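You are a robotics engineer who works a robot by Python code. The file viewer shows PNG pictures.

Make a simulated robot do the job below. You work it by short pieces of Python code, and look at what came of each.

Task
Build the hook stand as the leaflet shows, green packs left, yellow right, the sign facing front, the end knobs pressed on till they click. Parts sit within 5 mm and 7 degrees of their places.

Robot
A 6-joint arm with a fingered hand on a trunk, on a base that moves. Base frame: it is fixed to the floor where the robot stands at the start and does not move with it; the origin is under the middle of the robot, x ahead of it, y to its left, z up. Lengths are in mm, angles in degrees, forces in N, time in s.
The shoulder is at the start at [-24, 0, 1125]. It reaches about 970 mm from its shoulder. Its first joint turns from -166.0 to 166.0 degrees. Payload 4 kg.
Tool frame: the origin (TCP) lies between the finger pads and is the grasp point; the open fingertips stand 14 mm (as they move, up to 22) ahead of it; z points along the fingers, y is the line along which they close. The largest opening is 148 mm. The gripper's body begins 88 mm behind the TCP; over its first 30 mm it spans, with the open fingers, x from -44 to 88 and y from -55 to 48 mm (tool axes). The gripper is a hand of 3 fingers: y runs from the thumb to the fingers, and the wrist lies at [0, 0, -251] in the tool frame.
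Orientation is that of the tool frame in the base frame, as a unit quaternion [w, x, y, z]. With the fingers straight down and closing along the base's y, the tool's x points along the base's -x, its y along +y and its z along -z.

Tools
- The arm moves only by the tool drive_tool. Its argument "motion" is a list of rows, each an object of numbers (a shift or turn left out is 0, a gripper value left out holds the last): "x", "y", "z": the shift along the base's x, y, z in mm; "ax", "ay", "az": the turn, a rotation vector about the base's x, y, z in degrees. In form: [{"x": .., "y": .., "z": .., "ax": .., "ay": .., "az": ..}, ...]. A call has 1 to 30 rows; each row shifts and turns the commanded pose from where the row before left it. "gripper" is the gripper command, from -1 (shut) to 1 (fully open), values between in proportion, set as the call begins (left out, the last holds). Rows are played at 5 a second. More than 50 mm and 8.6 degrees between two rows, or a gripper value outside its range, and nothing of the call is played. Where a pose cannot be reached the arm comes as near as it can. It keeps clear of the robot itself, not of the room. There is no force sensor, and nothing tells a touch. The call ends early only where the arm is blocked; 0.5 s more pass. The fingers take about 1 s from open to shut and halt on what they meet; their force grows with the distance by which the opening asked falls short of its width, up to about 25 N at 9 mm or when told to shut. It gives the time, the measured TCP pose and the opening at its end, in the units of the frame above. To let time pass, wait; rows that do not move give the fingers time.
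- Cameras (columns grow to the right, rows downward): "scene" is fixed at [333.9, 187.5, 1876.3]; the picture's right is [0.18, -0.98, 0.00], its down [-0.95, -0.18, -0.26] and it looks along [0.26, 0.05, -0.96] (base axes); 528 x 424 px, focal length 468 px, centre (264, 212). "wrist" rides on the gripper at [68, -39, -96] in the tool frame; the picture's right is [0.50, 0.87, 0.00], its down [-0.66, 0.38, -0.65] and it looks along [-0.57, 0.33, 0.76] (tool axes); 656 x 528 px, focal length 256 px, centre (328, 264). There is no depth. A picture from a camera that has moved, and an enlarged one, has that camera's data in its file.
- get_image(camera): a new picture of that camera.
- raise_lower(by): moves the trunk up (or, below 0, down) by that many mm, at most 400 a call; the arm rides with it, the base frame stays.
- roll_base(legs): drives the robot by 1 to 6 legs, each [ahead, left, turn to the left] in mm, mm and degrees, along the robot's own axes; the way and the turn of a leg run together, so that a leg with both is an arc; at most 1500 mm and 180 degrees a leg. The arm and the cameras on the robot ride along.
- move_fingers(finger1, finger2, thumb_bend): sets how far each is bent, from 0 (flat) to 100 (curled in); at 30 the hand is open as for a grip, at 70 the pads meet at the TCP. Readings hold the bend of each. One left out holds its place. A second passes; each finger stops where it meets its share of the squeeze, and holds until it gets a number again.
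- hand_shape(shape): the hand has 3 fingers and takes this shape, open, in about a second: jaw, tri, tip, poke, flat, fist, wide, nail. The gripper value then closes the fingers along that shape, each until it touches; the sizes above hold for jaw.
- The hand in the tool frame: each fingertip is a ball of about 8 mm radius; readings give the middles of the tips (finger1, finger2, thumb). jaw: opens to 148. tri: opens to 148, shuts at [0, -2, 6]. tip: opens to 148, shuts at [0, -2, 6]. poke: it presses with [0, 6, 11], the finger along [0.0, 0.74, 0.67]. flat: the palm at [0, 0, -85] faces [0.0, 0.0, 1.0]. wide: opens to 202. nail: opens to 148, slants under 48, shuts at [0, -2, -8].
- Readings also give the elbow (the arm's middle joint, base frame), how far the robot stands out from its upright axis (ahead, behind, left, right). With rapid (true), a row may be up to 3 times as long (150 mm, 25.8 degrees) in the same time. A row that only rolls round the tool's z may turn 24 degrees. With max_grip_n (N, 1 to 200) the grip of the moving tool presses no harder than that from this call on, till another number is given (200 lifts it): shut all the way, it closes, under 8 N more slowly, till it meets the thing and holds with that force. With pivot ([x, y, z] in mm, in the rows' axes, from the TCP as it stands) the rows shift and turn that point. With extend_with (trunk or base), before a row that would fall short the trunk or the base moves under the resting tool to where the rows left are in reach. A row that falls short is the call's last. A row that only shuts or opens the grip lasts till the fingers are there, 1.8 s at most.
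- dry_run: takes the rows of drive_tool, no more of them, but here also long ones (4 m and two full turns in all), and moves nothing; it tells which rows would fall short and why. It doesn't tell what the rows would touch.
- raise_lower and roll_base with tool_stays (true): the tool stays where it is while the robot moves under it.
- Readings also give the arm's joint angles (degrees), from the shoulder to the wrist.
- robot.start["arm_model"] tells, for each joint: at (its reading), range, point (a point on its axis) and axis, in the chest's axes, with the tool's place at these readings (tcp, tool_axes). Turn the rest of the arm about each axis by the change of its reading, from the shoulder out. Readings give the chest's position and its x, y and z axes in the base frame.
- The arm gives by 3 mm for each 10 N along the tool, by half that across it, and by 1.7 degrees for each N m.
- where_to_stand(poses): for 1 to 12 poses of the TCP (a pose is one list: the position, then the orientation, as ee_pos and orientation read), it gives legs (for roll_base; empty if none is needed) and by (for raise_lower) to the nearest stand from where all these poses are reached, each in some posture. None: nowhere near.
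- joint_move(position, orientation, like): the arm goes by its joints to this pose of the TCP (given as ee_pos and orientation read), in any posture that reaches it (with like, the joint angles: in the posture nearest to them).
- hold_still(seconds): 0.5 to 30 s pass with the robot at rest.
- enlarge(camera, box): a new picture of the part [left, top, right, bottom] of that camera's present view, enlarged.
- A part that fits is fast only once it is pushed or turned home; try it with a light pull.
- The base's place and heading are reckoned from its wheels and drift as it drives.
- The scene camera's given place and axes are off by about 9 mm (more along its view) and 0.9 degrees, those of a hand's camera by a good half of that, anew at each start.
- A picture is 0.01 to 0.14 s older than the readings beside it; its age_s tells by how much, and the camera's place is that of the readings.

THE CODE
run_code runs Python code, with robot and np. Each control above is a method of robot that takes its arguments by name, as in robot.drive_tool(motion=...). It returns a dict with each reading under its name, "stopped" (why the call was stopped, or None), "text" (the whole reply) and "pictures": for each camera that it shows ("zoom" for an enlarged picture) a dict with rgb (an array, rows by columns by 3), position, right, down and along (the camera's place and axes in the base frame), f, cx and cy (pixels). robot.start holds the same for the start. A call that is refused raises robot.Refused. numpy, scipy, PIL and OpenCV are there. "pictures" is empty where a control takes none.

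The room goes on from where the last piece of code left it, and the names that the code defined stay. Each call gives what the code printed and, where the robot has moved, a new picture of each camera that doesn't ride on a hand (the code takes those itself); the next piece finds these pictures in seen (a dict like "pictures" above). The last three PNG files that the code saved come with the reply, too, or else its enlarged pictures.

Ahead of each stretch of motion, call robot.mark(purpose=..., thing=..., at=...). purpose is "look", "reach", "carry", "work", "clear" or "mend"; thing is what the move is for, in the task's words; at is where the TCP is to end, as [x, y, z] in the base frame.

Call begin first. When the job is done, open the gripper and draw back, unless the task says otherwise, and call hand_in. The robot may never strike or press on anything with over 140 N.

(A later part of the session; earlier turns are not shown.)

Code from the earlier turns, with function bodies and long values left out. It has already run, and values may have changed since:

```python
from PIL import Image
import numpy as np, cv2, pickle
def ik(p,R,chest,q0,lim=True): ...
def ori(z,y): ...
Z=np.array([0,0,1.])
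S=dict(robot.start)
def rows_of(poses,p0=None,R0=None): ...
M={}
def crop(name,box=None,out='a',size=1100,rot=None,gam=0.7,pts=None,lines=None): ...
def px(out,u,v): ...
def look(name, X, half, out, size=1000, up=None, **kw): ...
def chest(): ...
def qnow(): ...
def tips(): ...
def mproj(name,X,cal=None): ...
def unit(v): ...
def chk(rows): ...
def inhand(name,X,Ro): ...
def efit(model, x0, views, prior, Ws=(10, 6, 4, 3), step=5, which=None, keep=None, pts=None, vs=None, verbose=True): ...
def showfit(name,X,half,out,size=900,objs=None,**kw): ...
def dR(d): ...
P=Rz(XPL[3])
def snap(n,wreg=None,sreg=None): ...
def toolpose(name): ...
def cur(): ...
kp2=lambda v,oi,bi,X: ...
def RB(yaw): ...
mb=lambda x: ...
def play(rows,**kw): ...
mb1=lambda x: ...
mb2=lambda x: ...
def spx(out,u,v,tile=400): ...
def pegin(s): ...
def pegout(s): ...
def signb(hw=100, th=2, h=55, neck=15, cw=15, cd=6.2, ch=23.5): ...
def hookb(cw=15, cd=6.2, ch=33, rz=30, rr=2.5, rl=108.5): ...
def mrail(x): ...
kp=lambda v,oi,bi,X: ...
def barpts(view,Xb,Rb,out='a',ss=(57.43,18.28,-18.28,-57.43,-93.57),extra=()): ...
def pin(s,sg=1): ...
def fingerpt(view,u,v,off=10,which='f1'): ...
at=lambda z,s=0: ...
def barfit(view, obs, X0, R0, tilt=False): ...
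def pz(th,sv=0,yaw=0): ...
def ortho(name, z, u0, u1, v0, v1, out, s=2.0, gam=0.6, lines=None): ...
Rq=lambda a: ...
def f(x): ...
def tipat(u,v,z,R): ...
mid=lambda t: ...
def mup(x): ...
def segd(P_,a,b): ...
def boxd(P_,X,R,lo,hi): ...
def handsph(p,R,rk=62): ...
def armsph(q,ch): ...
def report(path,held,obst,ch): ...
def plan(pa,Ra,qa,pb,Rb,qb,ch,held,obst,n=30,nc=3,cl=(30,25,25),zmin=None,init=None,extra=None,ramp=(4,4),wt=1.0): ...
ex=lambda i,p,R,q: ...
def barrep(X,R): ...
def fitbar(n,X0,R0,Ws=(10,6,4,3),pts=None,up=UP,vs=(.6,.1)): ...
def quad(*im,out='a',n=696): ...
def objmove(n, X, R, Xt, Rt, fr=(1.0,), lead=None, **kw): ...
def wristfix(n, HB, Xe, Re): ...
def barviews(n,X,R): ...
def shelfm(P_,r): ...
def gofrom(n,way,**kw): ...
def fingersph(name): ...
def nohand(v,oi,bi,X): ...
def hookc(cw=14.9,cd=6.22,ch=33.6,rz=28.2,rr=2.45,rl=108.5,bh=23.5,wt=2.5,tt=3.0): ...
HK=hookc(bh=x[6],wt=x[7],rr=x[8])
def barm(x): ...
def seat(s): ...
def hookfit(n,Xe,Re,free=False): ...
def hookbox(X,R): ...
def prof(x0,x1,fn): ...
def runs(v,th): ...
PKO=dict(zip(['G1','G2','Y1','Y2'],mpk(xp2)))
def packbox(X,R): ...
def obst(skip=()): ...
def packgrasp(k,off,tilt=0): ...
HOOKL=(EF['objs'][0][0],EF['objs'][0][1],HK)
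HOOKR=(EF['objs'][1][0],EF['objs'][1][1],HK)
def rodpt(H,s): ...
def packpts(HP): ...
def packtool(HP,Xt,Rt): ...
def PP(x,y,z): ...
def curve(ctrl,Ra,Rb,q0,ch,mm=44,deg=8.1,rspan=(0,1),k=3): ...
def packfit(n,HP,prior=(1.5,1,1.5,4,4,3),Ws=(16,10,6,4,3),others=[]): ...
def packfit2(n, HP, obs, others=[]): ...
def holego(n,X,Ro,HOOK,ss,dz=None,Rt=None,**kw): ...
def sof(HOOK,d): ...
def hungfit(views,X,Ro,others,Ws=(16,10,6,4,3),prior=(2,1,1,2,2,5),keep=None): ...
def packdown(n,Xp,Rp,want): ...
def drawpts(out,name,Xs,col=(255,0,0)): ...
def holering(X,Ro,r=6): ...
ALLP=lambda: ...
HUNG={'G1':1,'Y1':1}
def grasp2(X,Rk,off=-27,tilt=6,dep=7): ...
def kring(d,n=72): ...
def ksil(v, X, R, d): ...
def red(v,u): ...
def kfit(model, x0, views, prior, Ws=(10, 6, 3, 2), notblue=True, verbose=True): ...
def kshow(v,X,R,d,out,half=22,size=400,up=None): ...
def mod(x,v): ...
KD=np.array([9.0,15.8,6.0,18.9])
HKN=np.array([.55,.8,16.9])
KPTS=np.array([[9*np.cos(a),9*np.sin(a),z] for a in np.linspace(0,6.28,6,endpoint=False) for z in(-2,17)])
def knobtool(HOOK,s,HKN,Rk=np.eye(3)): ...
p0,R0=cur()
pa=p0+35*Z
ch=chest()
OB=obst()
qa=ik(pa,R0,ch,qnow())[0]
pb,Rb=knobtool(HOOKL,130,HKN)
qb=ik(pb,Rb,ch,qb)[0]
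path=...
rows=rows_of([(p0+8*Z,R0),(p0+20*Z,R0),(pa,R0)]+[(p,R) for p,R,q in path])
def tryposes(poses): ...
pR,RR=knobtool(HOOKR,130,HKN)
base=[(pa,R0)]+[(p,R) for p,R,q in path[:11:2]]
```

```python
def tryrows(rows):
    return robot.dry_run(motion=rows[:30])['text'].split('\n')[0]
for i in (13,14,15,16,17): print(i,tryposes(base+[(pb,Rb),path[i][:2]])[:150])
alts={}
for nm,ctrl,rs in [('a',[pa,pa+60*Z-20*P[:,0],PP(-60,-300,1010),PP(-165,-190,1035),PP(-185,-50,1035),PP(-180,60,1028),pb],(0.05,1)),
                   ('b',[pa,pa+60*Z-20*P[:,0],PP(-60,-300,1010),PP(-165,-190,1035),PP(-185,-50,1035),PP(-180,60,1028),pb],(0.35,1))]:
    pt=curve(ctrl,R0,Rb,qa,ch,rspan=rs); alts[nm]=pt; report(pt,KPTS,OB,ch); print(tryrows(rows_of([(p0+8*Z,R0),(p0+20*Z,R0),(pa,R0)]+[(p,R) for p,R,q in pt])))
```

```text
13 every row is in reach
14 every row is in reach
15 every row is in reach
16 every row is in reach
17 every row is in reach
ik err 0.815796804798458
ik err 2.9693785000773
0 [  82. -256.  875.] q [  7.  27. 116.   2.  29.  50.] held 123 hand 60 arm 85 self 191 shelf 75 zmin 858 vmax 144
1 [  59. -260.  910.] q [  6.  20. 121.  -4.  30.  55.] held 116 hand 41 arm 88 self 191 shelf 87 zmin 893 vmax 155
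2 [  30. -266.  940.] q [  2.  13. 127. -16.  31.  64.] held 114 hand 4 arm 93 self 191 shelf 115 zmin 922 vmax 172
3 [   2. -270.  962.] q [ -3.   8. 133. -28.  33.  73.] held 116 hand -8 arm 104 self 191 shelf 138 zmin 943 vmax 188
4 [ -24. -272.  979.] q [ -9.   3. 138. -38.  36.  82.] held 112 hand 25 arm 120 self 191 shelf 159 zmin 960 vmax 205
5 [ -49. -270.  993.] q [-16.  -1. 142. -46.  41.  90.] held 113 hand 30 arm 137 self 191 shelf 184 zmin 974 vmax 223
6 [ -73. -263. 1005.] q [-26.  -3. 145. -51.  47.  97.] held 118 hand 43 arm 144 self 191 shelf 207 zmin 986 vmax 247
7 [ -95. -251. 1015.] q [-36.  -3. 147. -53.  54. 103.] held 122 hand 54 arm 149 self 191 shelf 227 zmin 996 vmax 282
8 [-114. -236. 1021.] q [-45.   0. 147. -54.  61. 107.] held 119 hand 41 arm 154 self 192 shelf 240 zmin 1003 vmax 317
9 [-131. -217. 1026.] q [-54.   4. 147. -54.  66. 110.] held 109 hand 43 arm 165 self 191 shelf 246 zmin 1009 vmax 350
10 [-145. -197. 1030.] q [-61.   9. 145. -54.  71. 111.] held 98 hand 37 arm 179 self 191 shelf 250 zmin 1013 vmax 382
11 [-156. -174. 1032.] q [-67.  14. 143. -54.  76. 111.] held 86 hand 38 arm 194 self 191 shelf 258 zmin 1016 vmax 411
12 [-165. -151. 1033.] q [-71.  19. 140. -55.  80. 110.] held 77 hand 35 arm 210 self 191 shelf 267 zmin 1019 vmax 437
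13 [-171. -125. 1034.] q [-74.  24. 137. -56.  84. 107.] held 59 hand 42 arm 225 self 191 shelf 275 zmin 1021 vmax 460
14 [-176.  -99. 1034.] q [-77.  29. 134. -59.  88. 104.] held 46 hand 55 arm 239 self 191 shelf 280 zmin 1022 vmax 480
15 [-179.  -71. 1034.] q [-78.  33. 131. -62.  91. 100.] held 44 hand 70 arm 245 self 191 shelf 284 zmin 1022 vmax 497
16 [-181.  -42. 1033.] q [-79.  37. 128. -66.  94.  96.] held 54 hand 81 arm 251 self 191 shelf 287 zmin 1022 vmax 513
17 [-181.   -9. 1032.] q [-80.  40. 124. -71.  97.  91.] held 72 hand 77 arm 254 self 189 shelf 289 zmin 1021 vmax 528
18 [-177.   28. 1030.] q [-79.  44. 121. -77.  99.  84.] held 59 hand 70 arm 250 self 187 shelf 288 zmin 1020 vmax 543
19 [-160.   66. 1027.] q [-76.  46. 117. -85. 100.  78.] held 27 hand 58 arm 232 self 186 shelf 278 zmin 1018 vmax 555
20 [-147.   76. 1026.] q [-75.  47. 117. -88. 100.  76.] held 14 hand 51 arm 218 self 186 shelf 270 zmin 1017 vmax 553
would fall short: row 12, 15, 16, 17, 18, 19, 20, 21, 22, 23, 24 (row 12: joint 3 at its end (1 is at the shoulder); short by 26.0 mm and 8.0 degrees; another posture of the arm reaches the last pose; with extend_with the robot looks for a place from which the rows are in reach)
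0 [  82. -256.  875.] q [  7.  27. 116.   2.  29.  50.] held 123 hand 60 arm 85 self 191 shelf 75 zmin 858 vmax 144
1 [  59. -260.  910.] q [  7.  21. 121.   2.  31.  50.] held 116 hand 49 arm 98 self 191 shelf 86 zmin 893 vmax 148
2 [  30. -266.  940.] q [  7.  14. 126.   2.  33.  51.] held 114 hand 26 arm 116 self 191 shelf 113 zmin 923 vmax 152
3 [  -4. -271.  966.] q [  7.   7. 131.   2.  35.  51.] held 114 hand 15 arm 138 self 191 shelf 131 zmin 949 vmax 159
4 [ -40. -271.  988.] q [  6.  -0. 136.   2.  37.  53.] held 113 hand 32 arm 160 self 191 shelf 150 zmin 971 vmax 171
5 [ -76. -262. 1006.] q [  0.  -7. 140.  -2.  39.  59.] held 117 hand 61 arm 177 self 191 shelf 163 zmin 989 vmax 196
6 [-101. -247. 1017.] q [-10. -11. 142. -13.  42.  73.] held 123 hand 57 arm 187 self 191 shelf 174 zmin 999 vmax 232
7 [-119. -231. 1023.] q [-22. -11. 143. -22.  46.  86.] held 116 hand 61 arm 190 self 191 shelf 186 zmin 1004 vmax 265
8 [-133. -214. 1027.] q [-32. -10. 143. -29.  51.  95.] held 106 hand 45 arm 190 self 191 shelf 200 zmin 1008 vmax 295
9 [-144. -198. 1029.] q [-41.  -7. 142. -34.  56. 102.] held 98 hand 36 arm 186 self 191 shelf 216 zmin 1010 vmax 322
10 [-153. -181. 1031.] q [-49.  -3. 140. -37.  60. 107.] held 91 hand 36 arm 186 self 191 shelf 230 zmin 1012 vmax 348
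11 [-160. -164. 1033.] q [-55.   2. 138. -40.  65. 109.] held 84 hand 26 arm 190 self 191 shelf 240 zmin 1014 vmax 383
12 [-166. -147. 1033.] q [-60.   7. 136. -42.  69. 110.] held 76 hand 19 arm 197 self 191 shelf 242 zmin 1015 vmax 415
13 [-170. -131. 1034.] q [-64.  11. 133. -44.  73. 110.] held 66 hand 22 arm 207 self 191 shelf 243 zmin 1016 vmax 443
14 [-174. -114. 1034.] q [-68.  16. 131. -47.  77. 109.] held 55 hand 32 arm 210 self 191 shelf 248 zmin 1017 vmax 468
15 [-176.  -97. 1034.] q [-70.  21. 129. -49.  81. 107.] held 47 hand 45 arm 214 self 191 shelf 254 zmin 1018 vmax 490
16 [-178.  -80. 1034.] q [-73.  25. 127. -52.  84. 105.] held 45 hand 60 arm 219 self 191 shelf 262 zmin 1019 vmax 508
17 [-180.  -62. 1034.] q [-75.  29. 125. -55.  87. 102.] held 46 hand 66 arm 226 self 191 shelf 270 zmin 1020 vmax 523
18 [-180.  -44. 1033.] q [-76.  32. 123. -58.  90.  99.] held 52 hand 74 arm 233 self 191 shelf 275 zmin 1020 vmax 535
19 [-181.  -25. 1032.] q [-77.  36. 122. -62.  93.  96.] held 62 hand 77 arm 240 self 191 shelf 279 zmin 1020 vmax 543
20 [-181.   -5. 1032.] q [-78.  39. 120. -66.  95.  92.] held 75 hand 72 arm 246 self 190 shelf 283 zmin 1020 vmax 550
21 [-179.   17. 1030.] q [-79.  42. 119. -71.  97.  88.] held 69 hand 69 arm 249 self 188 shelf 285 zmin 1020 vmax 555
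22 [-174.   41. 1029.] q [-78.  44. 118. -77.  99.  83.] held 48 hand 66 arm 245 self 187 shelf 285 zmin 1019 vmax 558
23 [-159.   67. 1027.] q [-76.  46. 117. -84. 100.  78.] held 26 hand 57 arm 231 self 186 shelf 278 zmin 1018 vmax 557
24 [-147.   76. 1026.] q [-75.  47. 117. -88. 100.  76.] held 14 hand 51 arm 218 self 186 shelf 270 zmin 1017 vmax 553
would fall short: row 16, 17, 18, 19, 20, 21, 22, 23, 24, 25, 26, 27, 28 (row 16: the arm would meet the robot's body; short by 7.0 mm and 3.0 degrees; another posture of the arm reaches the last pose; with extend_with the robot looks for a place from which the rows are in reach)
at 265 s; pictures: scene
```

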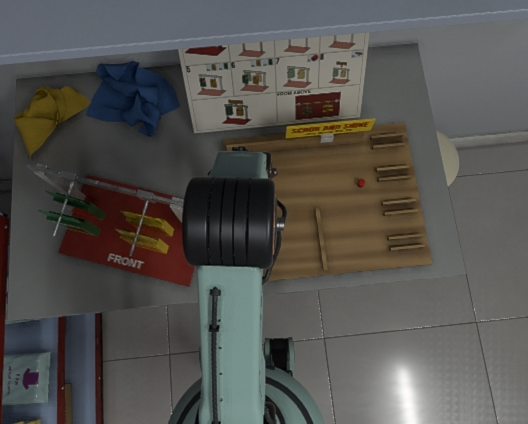

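```python
def camfar(d=315):
    def ex(i,p,R,q):
        c=p+R@[68,-39,-105]; return np.array([max(0,d-np.linalg.norm((c-ch[0])[:2]))*.8,max(0,q[2]-141)*3])
    return ex
for d in (305,330):
    path=plan(pa,R0,qa,pb,Rb,qb,ch,KPTS,OB,cl=(45,38,30),nc=3,init=[[10,0,130,0,50,40],[-25,-5,130,-20,70,30],[-65,25,125,-70,85,50]],extra=camfar(d)); report(path,KPTS,OB,ch)
    rows=rows_of([(p0+8*Z,R0),(p0+20*Z,R0),(pa,R0)]+[(p,R) for p,R,q in path]); t=tryrows(rows); print(len(rows),t)
    if t.startswith('every'): break
```

```text
cost 650 rows 26
0 [  89. -256.  877.] q [  7.  28. 115.   1.  29.  50.] held 128 hand 64 arm 88 self 191 shelf 73 zmin 859 vmax 143
1 [  87. -260.  919.] q [  7.  22. 116.  -1.  34.  48.] held 130 hand 65 arm 109 self 191 shelf 75 zmin 902 vmax 145
2 [  76. -266.  960.] q [  6.  17. 116.  -5.  40.  47.] held 129 hand 52 arm 133 self 191 shelf 83 zmin 942 vmax 149
3 [  54. -273.  996.] q [  5.  12. 116.  -8.  49.  47.] held 117 hand 40 arm 155 self 191 shelf 76 zmin 978 vmax 157
4 [  28. -280. 1023.] q [  2.  10. 115. -12.  58.  47.] held 115 hand 38 arm 167 self 191 shelf 70 zmin 1005 vmax 166
5 [   5. -284. 1042.] q [ -1.   9. 115. -15.  66.  47.] held 116 hand 41 arm 170 self 191 shelf 67 zmin 1023 vmax 177
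6 [ -15. -286. 1057.] q [ -4.   9. 114. -18.  73.  47.] held 118 hand 45 arm 168 self 191 shelf 65 zmin 1038 vmax 188
7 [ -32. -284. 1070.] q [ -8.  10. 114. -21.  80.  48.] held 120 hand 52 arm 163 self 191 shelf 65 zmin 1051 vmax 201
8 [ -46. -280. 1082.] q [-12.  11. 113. -24.  85.  48.] held 122 hand 45 arm 156 self 191 shelf 67 zmin 1064 vmax 218
9 [ -57. -271. 1094.] q [-17.  12. 113. -26.  90.  48.] held 121 hand 39 arm 147 self 191 shelf 72 zmin 1076 vmax 253
10 [ -66. -257. 1103.] q [-22.  13. 113. -29.  94.  48.] held 117 hand 38 arm 141 self 191 shelf 81 zmin 1086 vmax 291
11 [ -74. -241. 1111.] q [-28.  13. 114. -32.  97.  47.] held 112 hand 45 arm 142 self 189 shelf 93 zmin 1095 vmax 329
12 [ -81. -222. 1117.] q [-33.  13. 115. -34.  98.  46.] held 108 hand 47 arm 151 self 188 shelf 108 zmin 1100 vmax 364
13 [ -88. -203. 1120.] q [-39.  13. 116. -37.  98.  45.] held 106 hand 40 arm 156 self 188 shelf 126 zmin 1104 vmax 395
14 [ -95. -183. 1122.] q [-44.  13. 117. -39.  97.  45.] held 100 hand 43 arm 165 self 189 shelf 145 zmin 1106 vmax 420
15 [-102. -163. 1122.] q [-50.  12. 118. -42.  96.  44.] held 89 hand 41 arm 175 self 190 shelf 166 zmin 1106 vmax 442
16 [-109. -141. 1122.] q [-55.  12. 119. -45.  94.  44.] held 78 hand 43 arm 185 self 191 shelf 188 zmin 1106 vmax 461
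17 [-116. -118. 1120.] q [-59.  13. 120. -48.  93.  44.] held 72 hand 38 arm 199 self 191 shelf 210 zmin 1104 vmax 477
18 [-124.  -94. 1117.] q [-64.  14. 121. -52.  92.  44.] held 72 hand 41 arm 212 self 191 shelf 229 zmin 1102 vmax 491
19 [-132.  -67. 1113.] q [-68.  16. 122. -56.  91.  46.] held 66 hand 53 arm 223 self 191 shelf 242 zmin 1098 vmax 505
20 [-139.  -38. 1107.] q [-71.  19. 122. -61.  90.  49.] held 67 hand 71 arm 231 self 191 shelf 253 zmin 1092 vmax 518
21 [-145.   -9. 1097.] q [-74.  24. 122. -67.  91.  54.] held 74 hand 64 arm 234 self 191 shelf 263 zmin 1083 vmax 531
22 [-148.   20. 1083.] q [-75.  29. 121. -73.  92.  59.] held 65 hand 45 arm 233 self 191 shelf 271 zmin 1070 vmax 542
23 [-149.   46. 1063.] q [-76.  36. 120. -79.  95.  66.] held 36 hand 37 arm 228 self 191 shelf 272 zmin 1052 vmax 551
24 [-148.   68. 1038.] q [-75.  44. 118. -86.  98.  73.] held 14 hand 46 arm 223 self 187 shelf 270 zmin 1029 vmax 554
25 [-147.   76. 1026.] q [-75.  47. 117. -88. 100.  76.] held 14 hand 51 arm 218 self 186 shelf 270 zmin 1017 vmax 553
29 would fall short: row 21, 22, 23, 24, 25, 26, 27, 28, 29 (row 21: the arm would meet the robot's body; short by 24.0 mm and 8.0 degrees; another posture of the arm reaches the last pose; with extend_with the robot looks for a place from which the rows are in reach)
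cost 551 rows 24
0 [  88. -257.  876.] q [  7.  28. 114.   1.  31.  50.] held 127 hand 64 arm 89 self 191 shelf 72 zmin 859 vmax 143
1 [  83. -261.  918.] q [  7.  24. 113.  -3.  39.  49.] held 128 hand 65 arm 110 self 191 shelf 68 zmin 900 vmax 147
2 [  71. -264.  958.] q [  5.  19. 112.  -6.  47.  49.] held 125 hand 51 arm 132 self 191 shelf 73 zmin 940 vmax 154
3 [  53. -266.  996.] q [  3.  15. 111. -10.  55.  49.] held 110 hand 40 arm 151 self 191 shelf 66 zmin 977 vmax 166
4 [  29. -264. 1031.] q [ -0.  12. 111. -13.  64.  49.] held 100 hand 39 arm 168 self 191 shelf 56 zmin 1012 vmax 182
5 [   2. -259. 1062.] q [ -5.   9. 111. -16.  72.  50.] held 92 hand 53 arm 181 self 191 shelf 51 zmin 1043 vmax 204
6 [ -25. -251. 1087.] q [-11.   7. 112. -19.  79.  51.] held 90 hand 40 arm 191 self 191 shelf 47 zmin 1067 vmax 229
7 [ -48. -239. 1104.] q [-17.   6. 112. -22.  85.  51.] held 95 hand 37 arm 194 self 191 shelf 51 zmin 1085 vmax 254
8 [ -66. -225. 1115.] q [-23.   7. 112. -24.  89.  52.] held 100 hand 43 arm 195 self 191 shelf 61 zmin 1097 vmax 291
9 [ -80. -208. 1122.] q [-30.   7. 113. -27.  92.  52.] held 103 hand 56 arm 197 self 191 shelf 73 zmin 1104 vmax 332
10 [ -90. -189. 1126.] q [-36.   9. 113. -29.  94.  52.] held 104 hand 52 arm 200 self 191 shelf 89 zmin 1107 vmax 372
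11 [ -99. -168. 1126.] q [-42.  10. 113. -32.  95.  53.] held 95 hand 45 arm 195 self 190 shelf 110 zmin 1108 vmax 409
12 [-108. -146. 1125.] q [-47.  12. 113. -35.  96.  53.] held 83 hand 45 arm 192 self 190 shelf 134 zmin 1107 vmax 443
13 [-116. -123. 1122.] q [-52.  15. 112. -38.  96.  53.] held 75 hand 42 arm 188 self 189 shelf 159 zmin 1105 vmax 475
14 [-124.  -99. 1118.] q [-57.  17. 112. -42.  97.  53.] held 73 hand 40 arm 190 self 189 shelf 185 zmin 1101 vmax 503
15 [-133.  -76. 1112.] q [-62.  20. 112. -45.  97.  54.] held 65 hand 48 arm 195 self 189 shelf 206 zmin 1096 vmax 527
16 [-140.  -52. 1105.] q [-66.  23. 112. -50.  97.  55.] held 61 hand 63 arm 203 self 189 shelf 220 zmin 1090 vmax 546
17 [-147.  -29. 1098.] q [-69.  26. 113. -54.  97.  57.] held 65 hand 70 arm 213 self 189 shelf 235 zmin 1083 vmax 561
18 [-153.   -7. 1089.] q [-72.  29. 113. -59.  97.  59.] held 75 hand 56 arm 221 self 189 shelf 250 zmin 1075 vmax 571
19 [-156.   15. 1079.] q [-74.  33. 113. -65.  97.  62.] held 72 hand 47 arm 228 self 188 shelf 263 zmin 1066 vmax 577
20 [-157.   35. 1067.] q [-75.  37. 114. -71.  98.  65.] held 50 hand 42 arm 231 self 188 shelf 271 zmin 1055 vmax 577
21 [-155.   54. 1052.] q [-76.  41. 115. -78.  98.  69.] held 29 hand 43 arm 231 self 187 shelf 273 zmin 1042 vmax 571
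22 [-150.   70. 1035.] q [-75.  45. 116. -85.  99.  74.] held 16 hand 50 arm 223 self 186 shelf 271 zmin 1026 vmax 560
23 [-147.   76. 1026.] q [-75.  47. 117. -88. 100.  76.] held 14 hand 51 arm 218 self 186 shelf 270 zmin 1017 vmax 553
27 every row is in reach
at 265 s; pictures: scene
```

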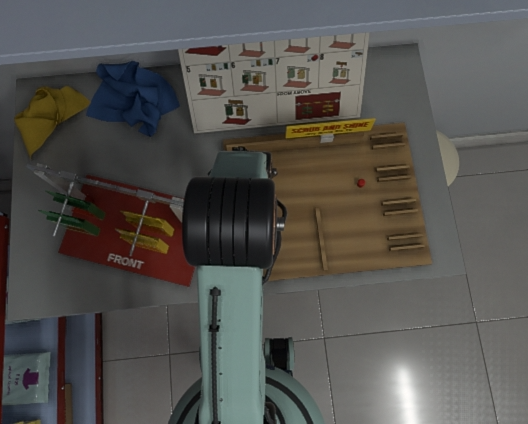

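```python
def camfar(d=330):
    def ex(i,p,R,q):
        c=p+R@[68,-39,-105]; return np.array([max(0,d-np.linalg.norm((c-ch[0])[:2]))*.8,max(0,q[2]-141)*3,2*max(0,25+min(0,(-q[0]-60)*.9)-q[1])])
    return ex
path=plan(pa,R0,qa,pb,Rb,qb,ch,KPTS,OB,cl=(45,38,30),nc=3,init=[[10,10,112,0,50,50],[-25,8,112,-25,90,52],[-68,28,113,-60,97,58]],extra=camfar(330)); report(path,KPTS,OB,ch)
rows=rows_of([(p0+8*Z,R0),(p0+20*Z,R0),(pa,R0)]+[(p,R) for p,R,q in path]); t=tryrows(rows); print(len(rows),t)
```

```text
cost 668 rows 25
0 [  91. -256.  877.] q [  7.  28. 115.   0.  29.  49.] held 129 hand 65 arm 88 self 191 shelf 73 zmin 859 vmax 144
1 [  94. -259.  920.] q [  6.  23. 114.  -5.  35.  49.] held 133 hand 63 arm 107 self 191 shelf 71 zmin 903 vmax 149
2 [  88. -261.  963.] q [  4.  18. 114. -12.  41.  51.] held 130 hand 49 arm 127 self 191 shelf 78 zmin 945 vmax 159
3 [  72. -259. 1004.] q [ -1.  13. 114. -19.  48.  58.] held 113 hand 41 arm 145 self 191 shelf 71 zmin 985 vmax 175
4 [  49. -254. 1038.] q [ -7.   9. 115. -26.  57.  70.] held 97 hand 38 arm 158 self 191 shelf 70 zmin 1019 vmax 196
5 [  28. -247. 1059.] q [-13.   7. 116. -32.  64.  82.] held 82 hand 37 arm 166 self 191 shelf 72 zmin 1040 vmax 222
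6 [   9. -237. 1075.] q [-19.   7. 117. -37.  70.  94.] held 72 hand 38 arm 166 self 191 shelf 81 zmin 1056 vmax 263
7 [  -8. -224. 1087.] q [-26.   8. 118. -41.  76. 105.] held 63 hand 38 arm 165 self 191 shelf 95 zmin 1069 vmax 305
8 [ -25. -207. 1097.] q [-33.   9. 119. -45.  81. 115.] held 59 hand 41 arm 165 self 191 shelf 115 zmin 1079 vmax 348
9 [ -43. -186. 1106.] q [-40.  12. 119. -48.  87. 122.] held 56 hand 38 arm 158 self 191 shelf 139 zmin 1089 vmax 391
10 [ -60. -163. 1111.] q [-47.  15. 119. -50.  92. 126.] held 62 hand 37 arm 150 self 191 shelf 162 zmin 1095 vmax 430
11 [ -74. -142. 1113.] q [-52.  18. 119. -52.  96. 124.] held 70 hand 40 arm 142 self 190 shelf 177 zmin 1098 vmax 460
12 [ -87. -124. 1113.] q [-56.  21. 118. -53.  98. 121.] held 63 hand 46 arm 141 self 187 shelf 186 zmin 1099 vmax 484
13 [ -99. -108. 1112.] q [-59.  23. 118. -54. 101. 117.] held 60 hand 46 arm 145 self 185 shelf 195 zmin 1099 vmax 503
14 [-109.  -93. 1109.] q [-62.  26. 117. -55. 103. 112.] held 61 hand 45 arm 151 self 183 shelf 205 zmin 1097 vmax 518
15 [-119.  -79. 1105.] q [-64.  29. 117. -56. 104. 106.] held 62 hand 38 arm 158 self 181 shelf 215 zmin 1094 vmax 532
16 [-128.  -66. 1101.] q [-66.  31. 116. -58. 105. 100.] held 58 hand 39 arm 167 self 180 shelf 225 zmin 1091 vmax 543
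17 [-136.  -52. 1095.] q [-68.  34. 115. -59. 106.  95.] held 54 hand 46 arm 176 self 179 shelf 236 zmin 1085 vmax 552
18 [-142.  -38. 1088.] q [-70.  36. 115. -61. 107.  89.] held 54 hand 49 arm 186 self 178 shelf 245 zmin 1078 vmax 560
19 [-148.  -23. 1079.] q [-71.  39. 114. -64. 107.  83.] held 57 hand 49 arm 197 self 178 shelf 253 zmin 1070 vmax 565
20 [-151.   -6. 1069.] q [-73.  41. 114. -67. 107.  78.] held 66 hand 45 arm 207 self 179 shelf 259 zmin 1060 vmax 568
21 [-152.   15. 1056.] q [-74.  44. 114. -72. 106.  73.] held 61 hand 39 arm 216 self 180 shelf 265 zmin 1047 vmax 568
22 [-150.   41. 1042.] q [-74.  46. 115. -78. 103.  72.] held 33 hand 40 arm 219 self 182 shelf 269 zmin 1033 vmax 564
23 [-147.   66. 1030.] q [-75.  47. 116. -85. 101.  74.] held 14 hand 49 arm 219 self 185 shelf 270 zmin 1021 vmax 556
24 [-147.   76. 1026.] q [-75.  47. 117. -88. 100.  76.] held 14 hand 51 arm 218 self 186 shelf 270 zmin 1017 vmax 553
28 every row is in reach
at 265 s; pictures: scene
```

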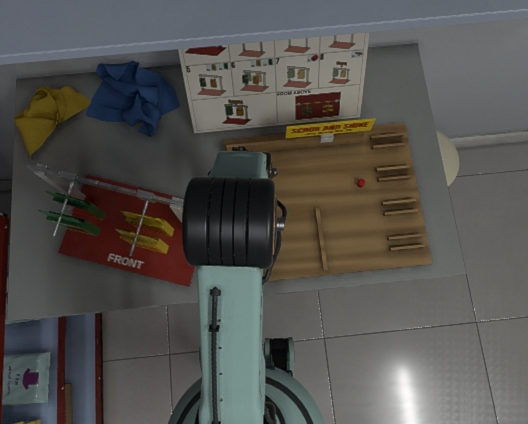

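```python
def camfar(d=330,q6=None):
    def ex(i,p,R,q):
        c=p+R@[68,-39,-105]; return np.array([max(0,d-np.linalg.norm((c-ch[0])[:2]))*.8,max(0,q[2]-141)*3,1.5*max(0,23+min(0,(-q[0]-60)*.9)-q[1]),0 if q6 is None else .3*(q[5]-(q6[0]+(q6[1]-q6[0])*i/30))])
    return ex
path=plan(pa,R0,qa,pb,Rb,qb,ch,KPTS,OB,cl=(45,38,30),nc=3,init=[[10,10,112,0,50,50],[-25,8,112,-25,90,52],[-68,28,113,-60,97,58]],extra=camfar(325,(qa[5],qb[5]))); report(path,KPTS,OB,ch)
rows=rows_of([(p0+8*Z,R0),(p0+20*Z,R0),(pa,R0)]+[(p,R) for p,R,q in path]); t=tryrows(rows); print(len(rows),t)
```

```text
cost 461 rows 21
0 [  87. -257.  877.] q [  7.  28. 115.   1.  30.  50.] held 128 hand 64 arm 88 self 191 shelf 73 zmin 859 vmax 143
1 [  83. -261.  919.] q [  6.  22. 115.  -4.  36.  52.] held 128 hand 61 arm 105 self 191 shelf 73 zmin 902 vmax 149
2 [  76. -259.  962.] q [  4.  18. 114. -10.  43.  53.] held 123 hand 45 arm 125 self 191 shelf 78 zmin 944 vmax 162
3 [  67. -252. 1002.] q [ -1.  13. 113. -16.  50.  54.] held 105 hand 37 arm 145 self 191 shelf 68 zmin 984 vmax 181
4 [  58. -241. 1036.] q [ -6.  11. 112. -21.  57.  56.] held 89 hand 37 arm 165 self 191 shelf 59 zmin 1018 vmax 204
5 [  48. -225. 1066.] q [-12.   9. 110. -27.  64.  57.] held 71 hand 40 arm 182 self 191 shelf 50 zmin 1047 vmax 230
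6 [  38. -205. 1090.] q [-18.   9. 109. -31.  70.  59.] held 58 hand 39 arm 193 self 191 shelf 45 zmin 1071 vmax 262
7 [  25. -180. 1108.] q [-25.   9. 108. -36.  75.  60.] held 47 hand 48 arm 201 self 191 shelf 49 zmin 1089 vmax 309
8 [   9. -153. 1120.] q [-32.  10. 107. -40.  80.  62.] held 47 hand 45 arm 205 self 191 shelf 60 zmin 1102 vmax 358
9 [ -12. -125. 1126.] q [-39.  12. 107. -43.  84.  63.] held 51 hand 39 arm 204 self 191 shelf 81 zmin 1108 vmax 406
10 [ -35.  -99. 1124.] q [-46.  14. 108. -46.  87.  65.] held 56 hand 38 arm 195 self 191 shelf 113 zmin 1107 vmax 450
11 [ -60.  -76. 1118.] q [-52.  17. 109. -49.  90.  66.] held 61 hand 42 arm 183 self 191 shelf 149 zmin 1101 vmax 487
12 [ -84.  -56. 1110.] q [-58.  20. 110. -52.  92.  68.] held 53 hand 38 arm 178 self 191 shelf 183 zmin 1094 vmax 518
13 [-106.  -39. 1100.] q [-63.  24. 111. -54.  94.  69.] held 48 hand 37 arm 182 self 191 shelf 204 zmin 1084 vmax 541
14 [-124.  -23. 1089.] q [-67.  27. 112. -58.  95.  70.] held 51 hand 39 arm 192 self 191 shelf 223 zmin 1075 vmax 556
15 [-139.   -9. 1078.] q [-70.  31. 114. -61.  96.  71.] held 60 hand 39 arm 204 self 190 shelf 243 zmin 1065 vmax 565
16 [-149.    6. 1067.] q [-73.  34. 115. -66.  97.  73.] held 65 hand 38 arm 215 self 189 shelf 260 zmin 1055 vmax 568
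17 [-154.   23. 1056.] q [-75.  38. 116. -71.  98.  74.] held 54 hand 40 arm 224 self 188 shelf 269 zmin 1045 vmax 567
18 [-155.   43. 1044.] q [-76.  42. 116. -77.  99.  75.] held 34 hand 44 arm 228 self 187 shelf 272 zmin 1034 vmax 563
19 [-150.   66. 1032.] q [-75.  45. 117. -85.  99.  76.] held 17 hand 51 arm 223 self 186 shelf 272 zmin 1023 vmax 556
20 [-147.   76. 1026.] q [-75.  47. 117. -88. 100.  76.] held 14 hand 51 arm 218 self 186 shelf 270 zmin 1017 vmax 553
24 every row is in reach
at 265 s; pictures: scene
```

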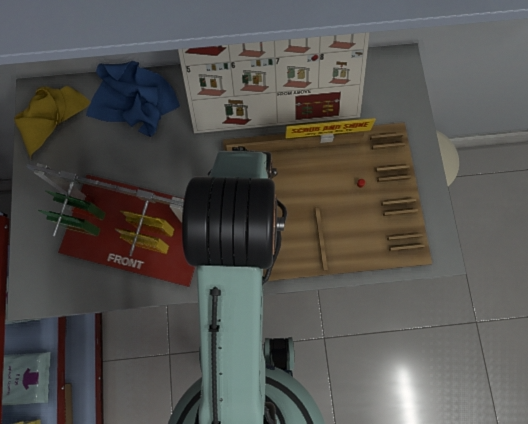

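```python
robot.mark(purpose='carry',thing='end knob (left)',at=[float(v) for v in knobtool(HOOKL,113,HKN)[0]])
play(rows)
p,R=cur(); print((tips()-p)@R,S['bend'])
snap('107',sreg=[0,90,270,300]); M['W107']['held']=True; crop('W107',[0,0,2624,2112],'a',1200); look('S107',rodpt(HOOKL,125),60,'b',900)
```

```text
t 270.2 p [ 399.72  605.98 1025.81] z [0.998, -0.062, 0.028] y [0.063, 0.998, -0.005] gap 12.9 q [-74.7  46.6 116.8 -87.8  99.8  75.6] stop None
[[ 12.8   5.8   5.2]
 [-11.5   7.    5.6]
 [ -0.4 -14.4   6.3]] [67.0, 67.0, 66.0]
at 270 s; pictures: scene, a.png, b.png
```

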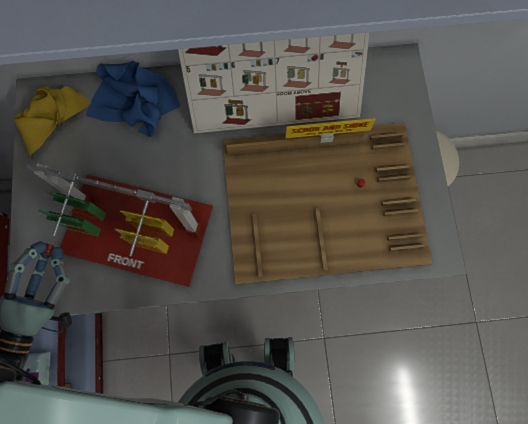

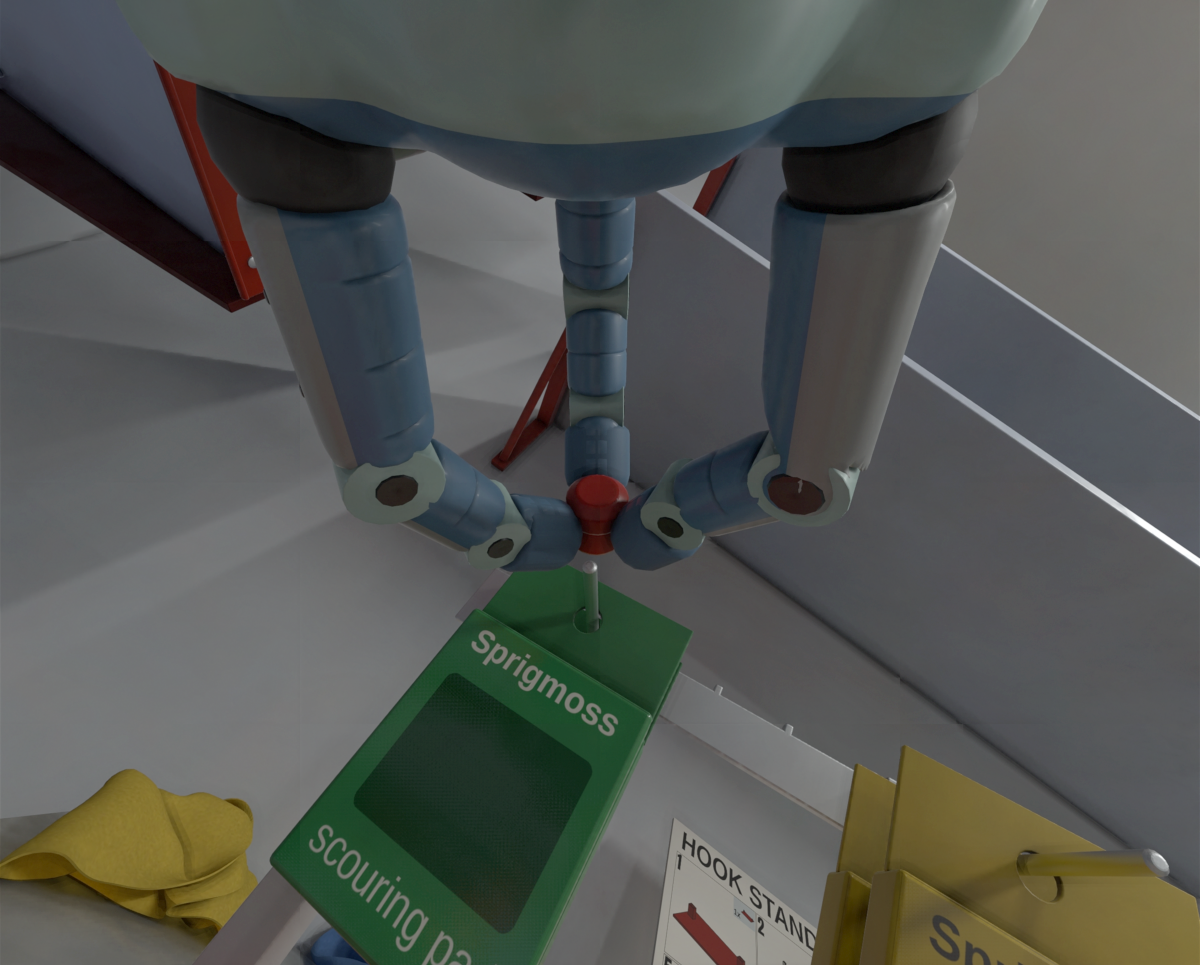

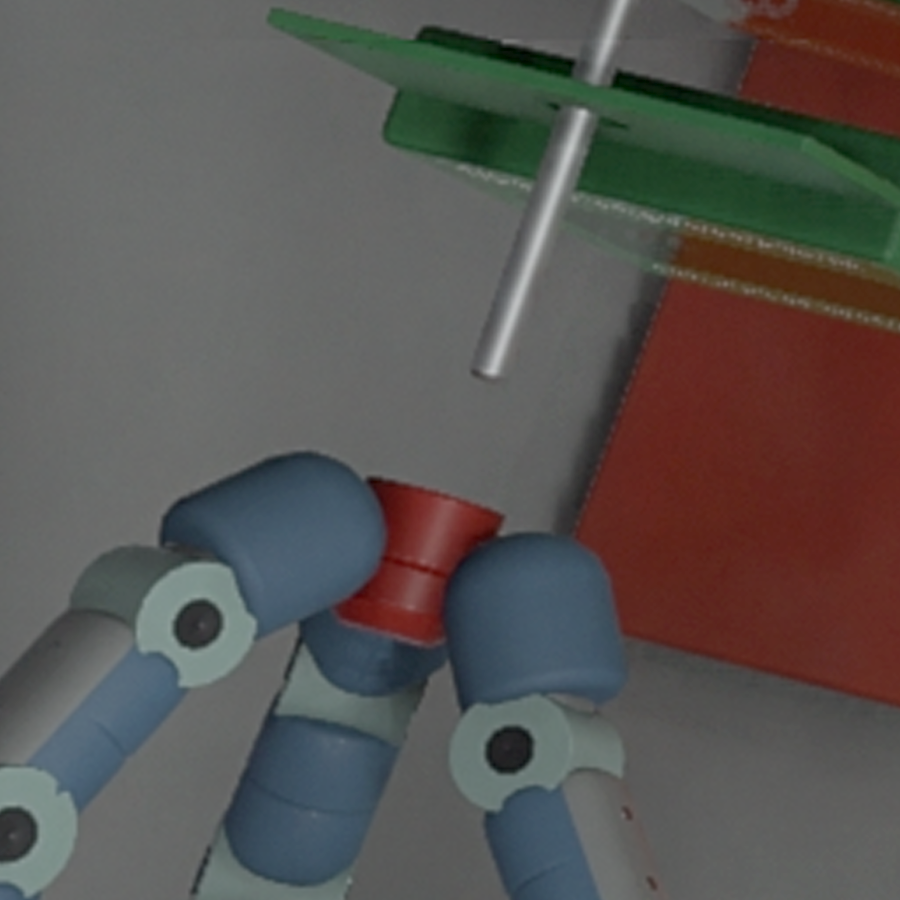

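```python
efit(lambda x:ALLP(),[0.],['W107'],[1],Ws=(24,14,8,4,3),vs=(2,.25),step=2)
showfit('W107',rodpt(HOOKL,90)-40*P[:,1]-30*Z,120,'a',1100)
def rodfit(n,HOOK,Ws=(10,6,4,3),views=None):
    X,R,_=HOOK; X0=rodpt(HOOK,0); RB=[([-114.7,-2.45,-2.45],[-78,2.45,2.45],2.44,[0])]
    x=efit(lambda x:[(X0+R@[0,x[0],x[1]],R,RB)]+[PKO[k] for k in HUNG],np.zeros(2),views or ['W'+n,'S'+n],[2,2],Ws=Ws,step=1.5,which=[0])
    return (X+R@[0,x[0],x[1]],R,HK)
HL=rodfit('107',HOOKL)
p,R=toolpose('W107'); X0=p+R@HKN; Rk0=R@np.diag([1,-1,-1.])
x=kfit(lambda x,v:(X0+x[:3],dR(R@np.r_[x[3:],0])@Rk0,KD),np.zeros(5),['W107','S107'],[2,2,2,3,3],Ws=(10,6,4,3,2)); Xk=X0+x[:3]; Rk=dR(R@np.r_[x[3:],0])@Rk0
print('in hand',inhand('W107',Xk,Rk)[0],'face rel rod',HL[1].T@(Xk-rodpt(HL,0)),'axis',HL[1].T@-Rk[:,2]*57.3)
ims=[]
for v in('W107','S107'):
    kshow(v,Xk,Rk,KD,'t',half=38,size=700); drawpts('t',v,[rodpt(HL,s) for s in np.arange(114.7,80,-3)],(0,255,255)); drawpts('t',v,[Xk-Rk[:,2]*s for s in np.arange(-18,13,3)],(255,255,0)); ims.append(cv2.resize(np.array(Image.open('t.png')),(700,700)))
Image.fromarray(np.hstack(ims)).save('b.png'); import os; os.remove('t.png')
```

```text
x [0.] 
sd [1.]
   W107 252 med 1.04 [-2.07  1.41  5.13  0.04  0.97 -0.11]
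x [0.2  0.19] 
sd [0.05 0.08]
   W107 28 med 0.44 
   S107 28 med 1.43 
x [ 0.53 -0.89  0.86  1.08 -0.31] 
sd [0.04 0.1  0.09 0.44 0.44]
   W107 30 0.4
   S107 63 0.5
in hand [-0.3  -0.06 17.49] face rel rod [-131.23   -1.82    3.29] axis [57.28 -1.27 -0.65]
at 270 s; pictures: a.png, b.png
```

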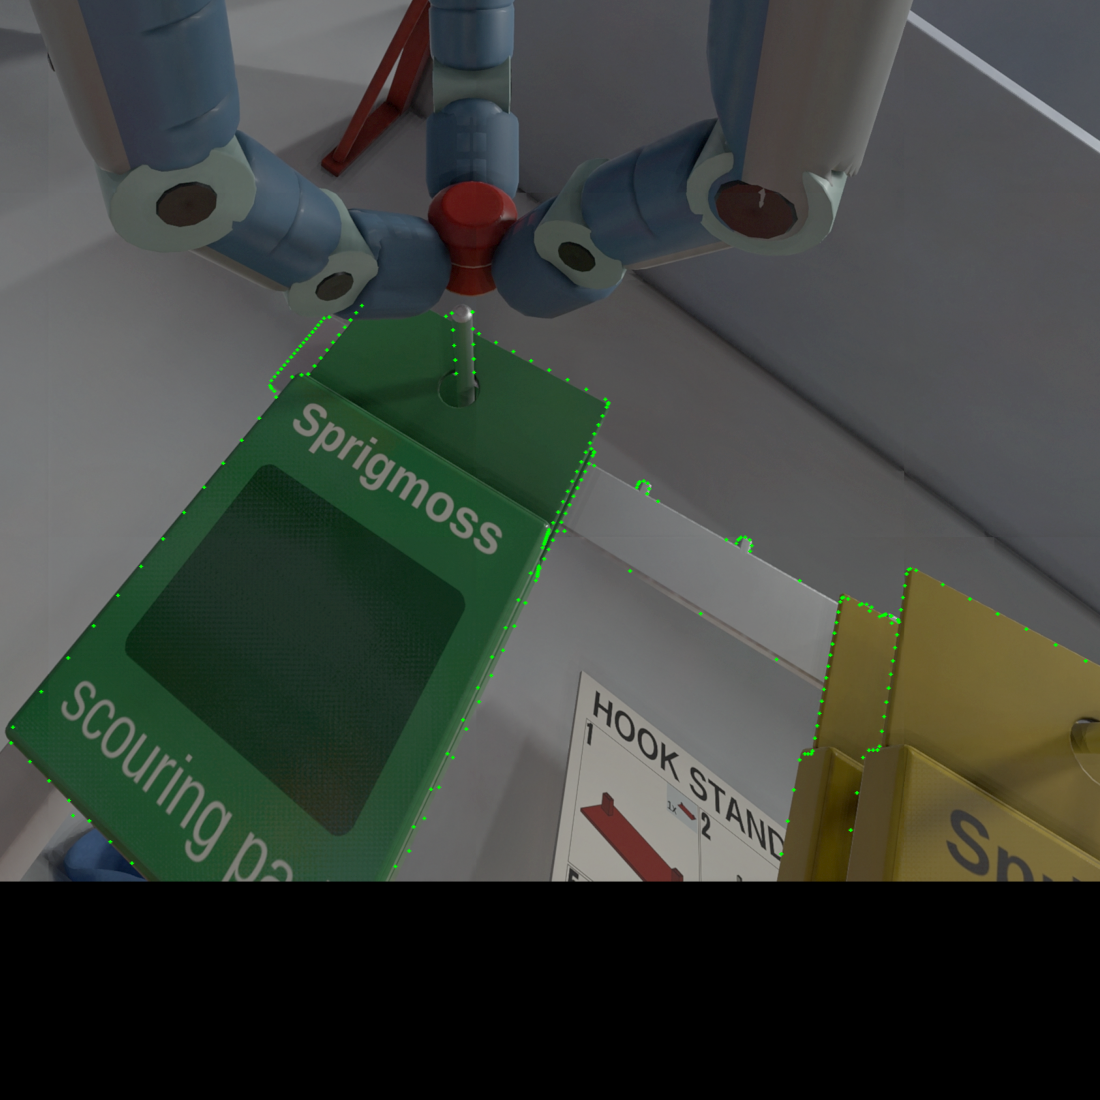

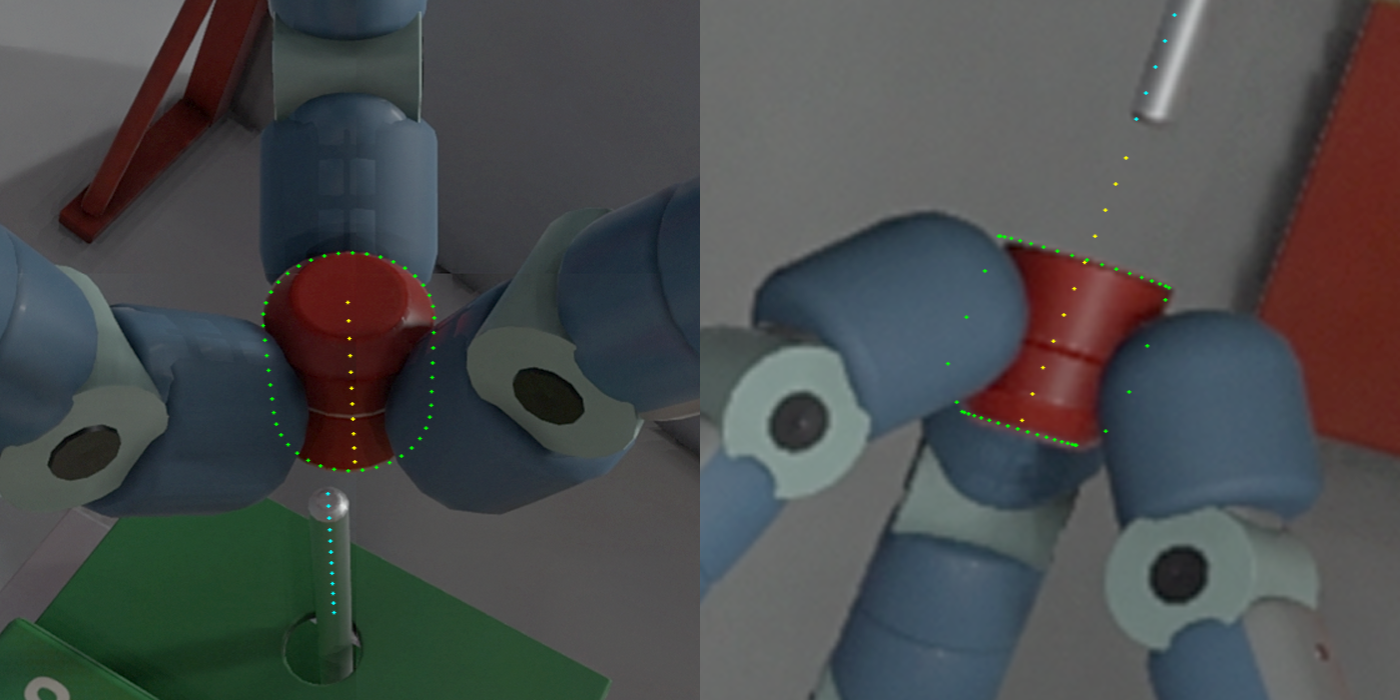

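```python
o=look('S107',rodpt(HOOKL,112),42,'a',1200,up=HOOKL[1][:,0],gam=0.8)
o=look('W107',rodpt(HOOKL,120),30,'b',1000,gam=0.7)
```

```text
at 270 s; pictures: a.png, b.png
```

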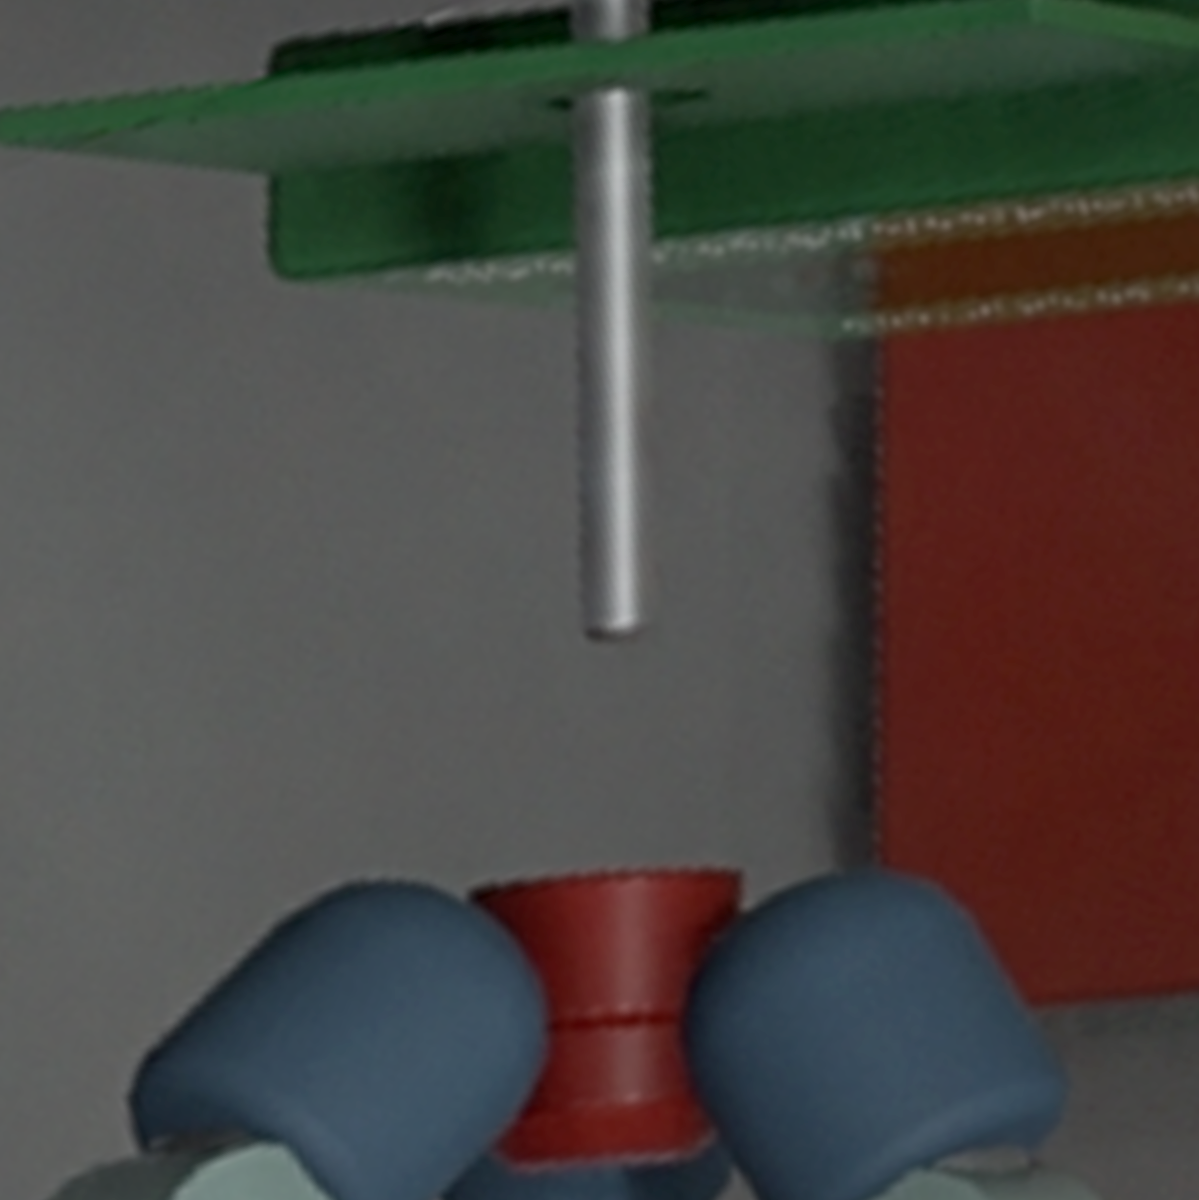

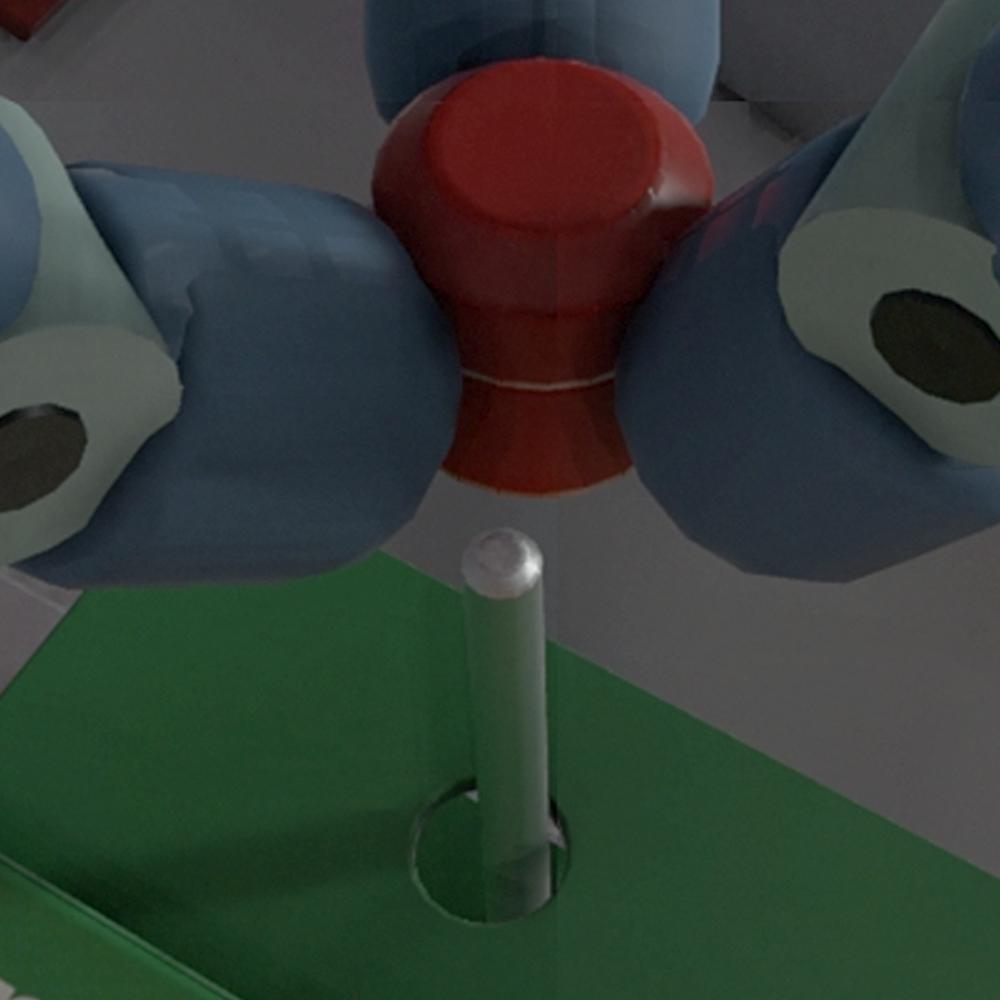

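```python
def offs(Xk,HOOK,items):
    # items: (rod px 1, rod px 2, knob-face px or None); gives the knob's offset from the rod's line in the hook's y,z
    A=[];b=[]
    for r1,r2,k in items:
        v=r1[0]; a1,a2=np.array(r1[1:]),np.array(r2[1:]); t=unit(a2-a1); n=np.array([-t[1],t[0]]); u0=mproj(v,Xk); u=u0 if k is None else np.array(k[1:])
        J=[(mproj(v,Xk+HOOK[1][:,i])-u0)@n for i in(1,2)]; A.append(J); b.append((u-a1)@n); print(v,'off mm',round(b[-1]/np.hypot(*J),2),'along',(np.array(J)/np.hypot(*J)).round(2),'model-knob',round((u0-u)@n/np.hypot(*J),2))
    return np.linalg.solve(A,b)
dlt=offs(Xk,HOOKL,[(px('a',613,120),px('a',616,625),px('a',601,880)),(px('b',502,565),px('b',516,880),px('b',539,378))]); print(dlt)
```

```text
S107 off mm 1.06 along [0.88 0.47] model-knob 0.29
W107 off mm -2.6 along [ 0.86 -0.52] model-knob -0.65
[-0.77  3.74]
at 270 s; pictures: none, as the robot has not moved
```

```python
RH=HOOKL[1]
d=RH@[13.5,.8,-3.7]
play([dict(x=d[0]*.55,y=d[1]*.55+0,z=d[2]*.7),dict(x=d[0]*.45,y=d[1]*.45,z=d[2]*.3)])
def kviews(n,HOOK,s=116):
    snap(n,sreg=[0,90,270,300]); M['W'+n]['held']=True
    look('S'+n,rodpt(HOOK,s-6),42,'a',1200,up=HOOK[1][:,0],gam=0.8)
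    p,R=toolpose('W'+n); look('W'+n,p+R@[0,0,24],30,'b',1000,gam=0.7)
kviews('108',HOOKL)
```

```text
t 271.0 p [ 412.58  607.38 1023.29] z [0.997, -0.062, 0.037] y [0.062, 0.998, -0.004] gap 12.8 q [-72.9  47.2 116.5 -89.6  99.7  76. ] stop None
at 271 s; pictures: scene, a.png, b.png
```

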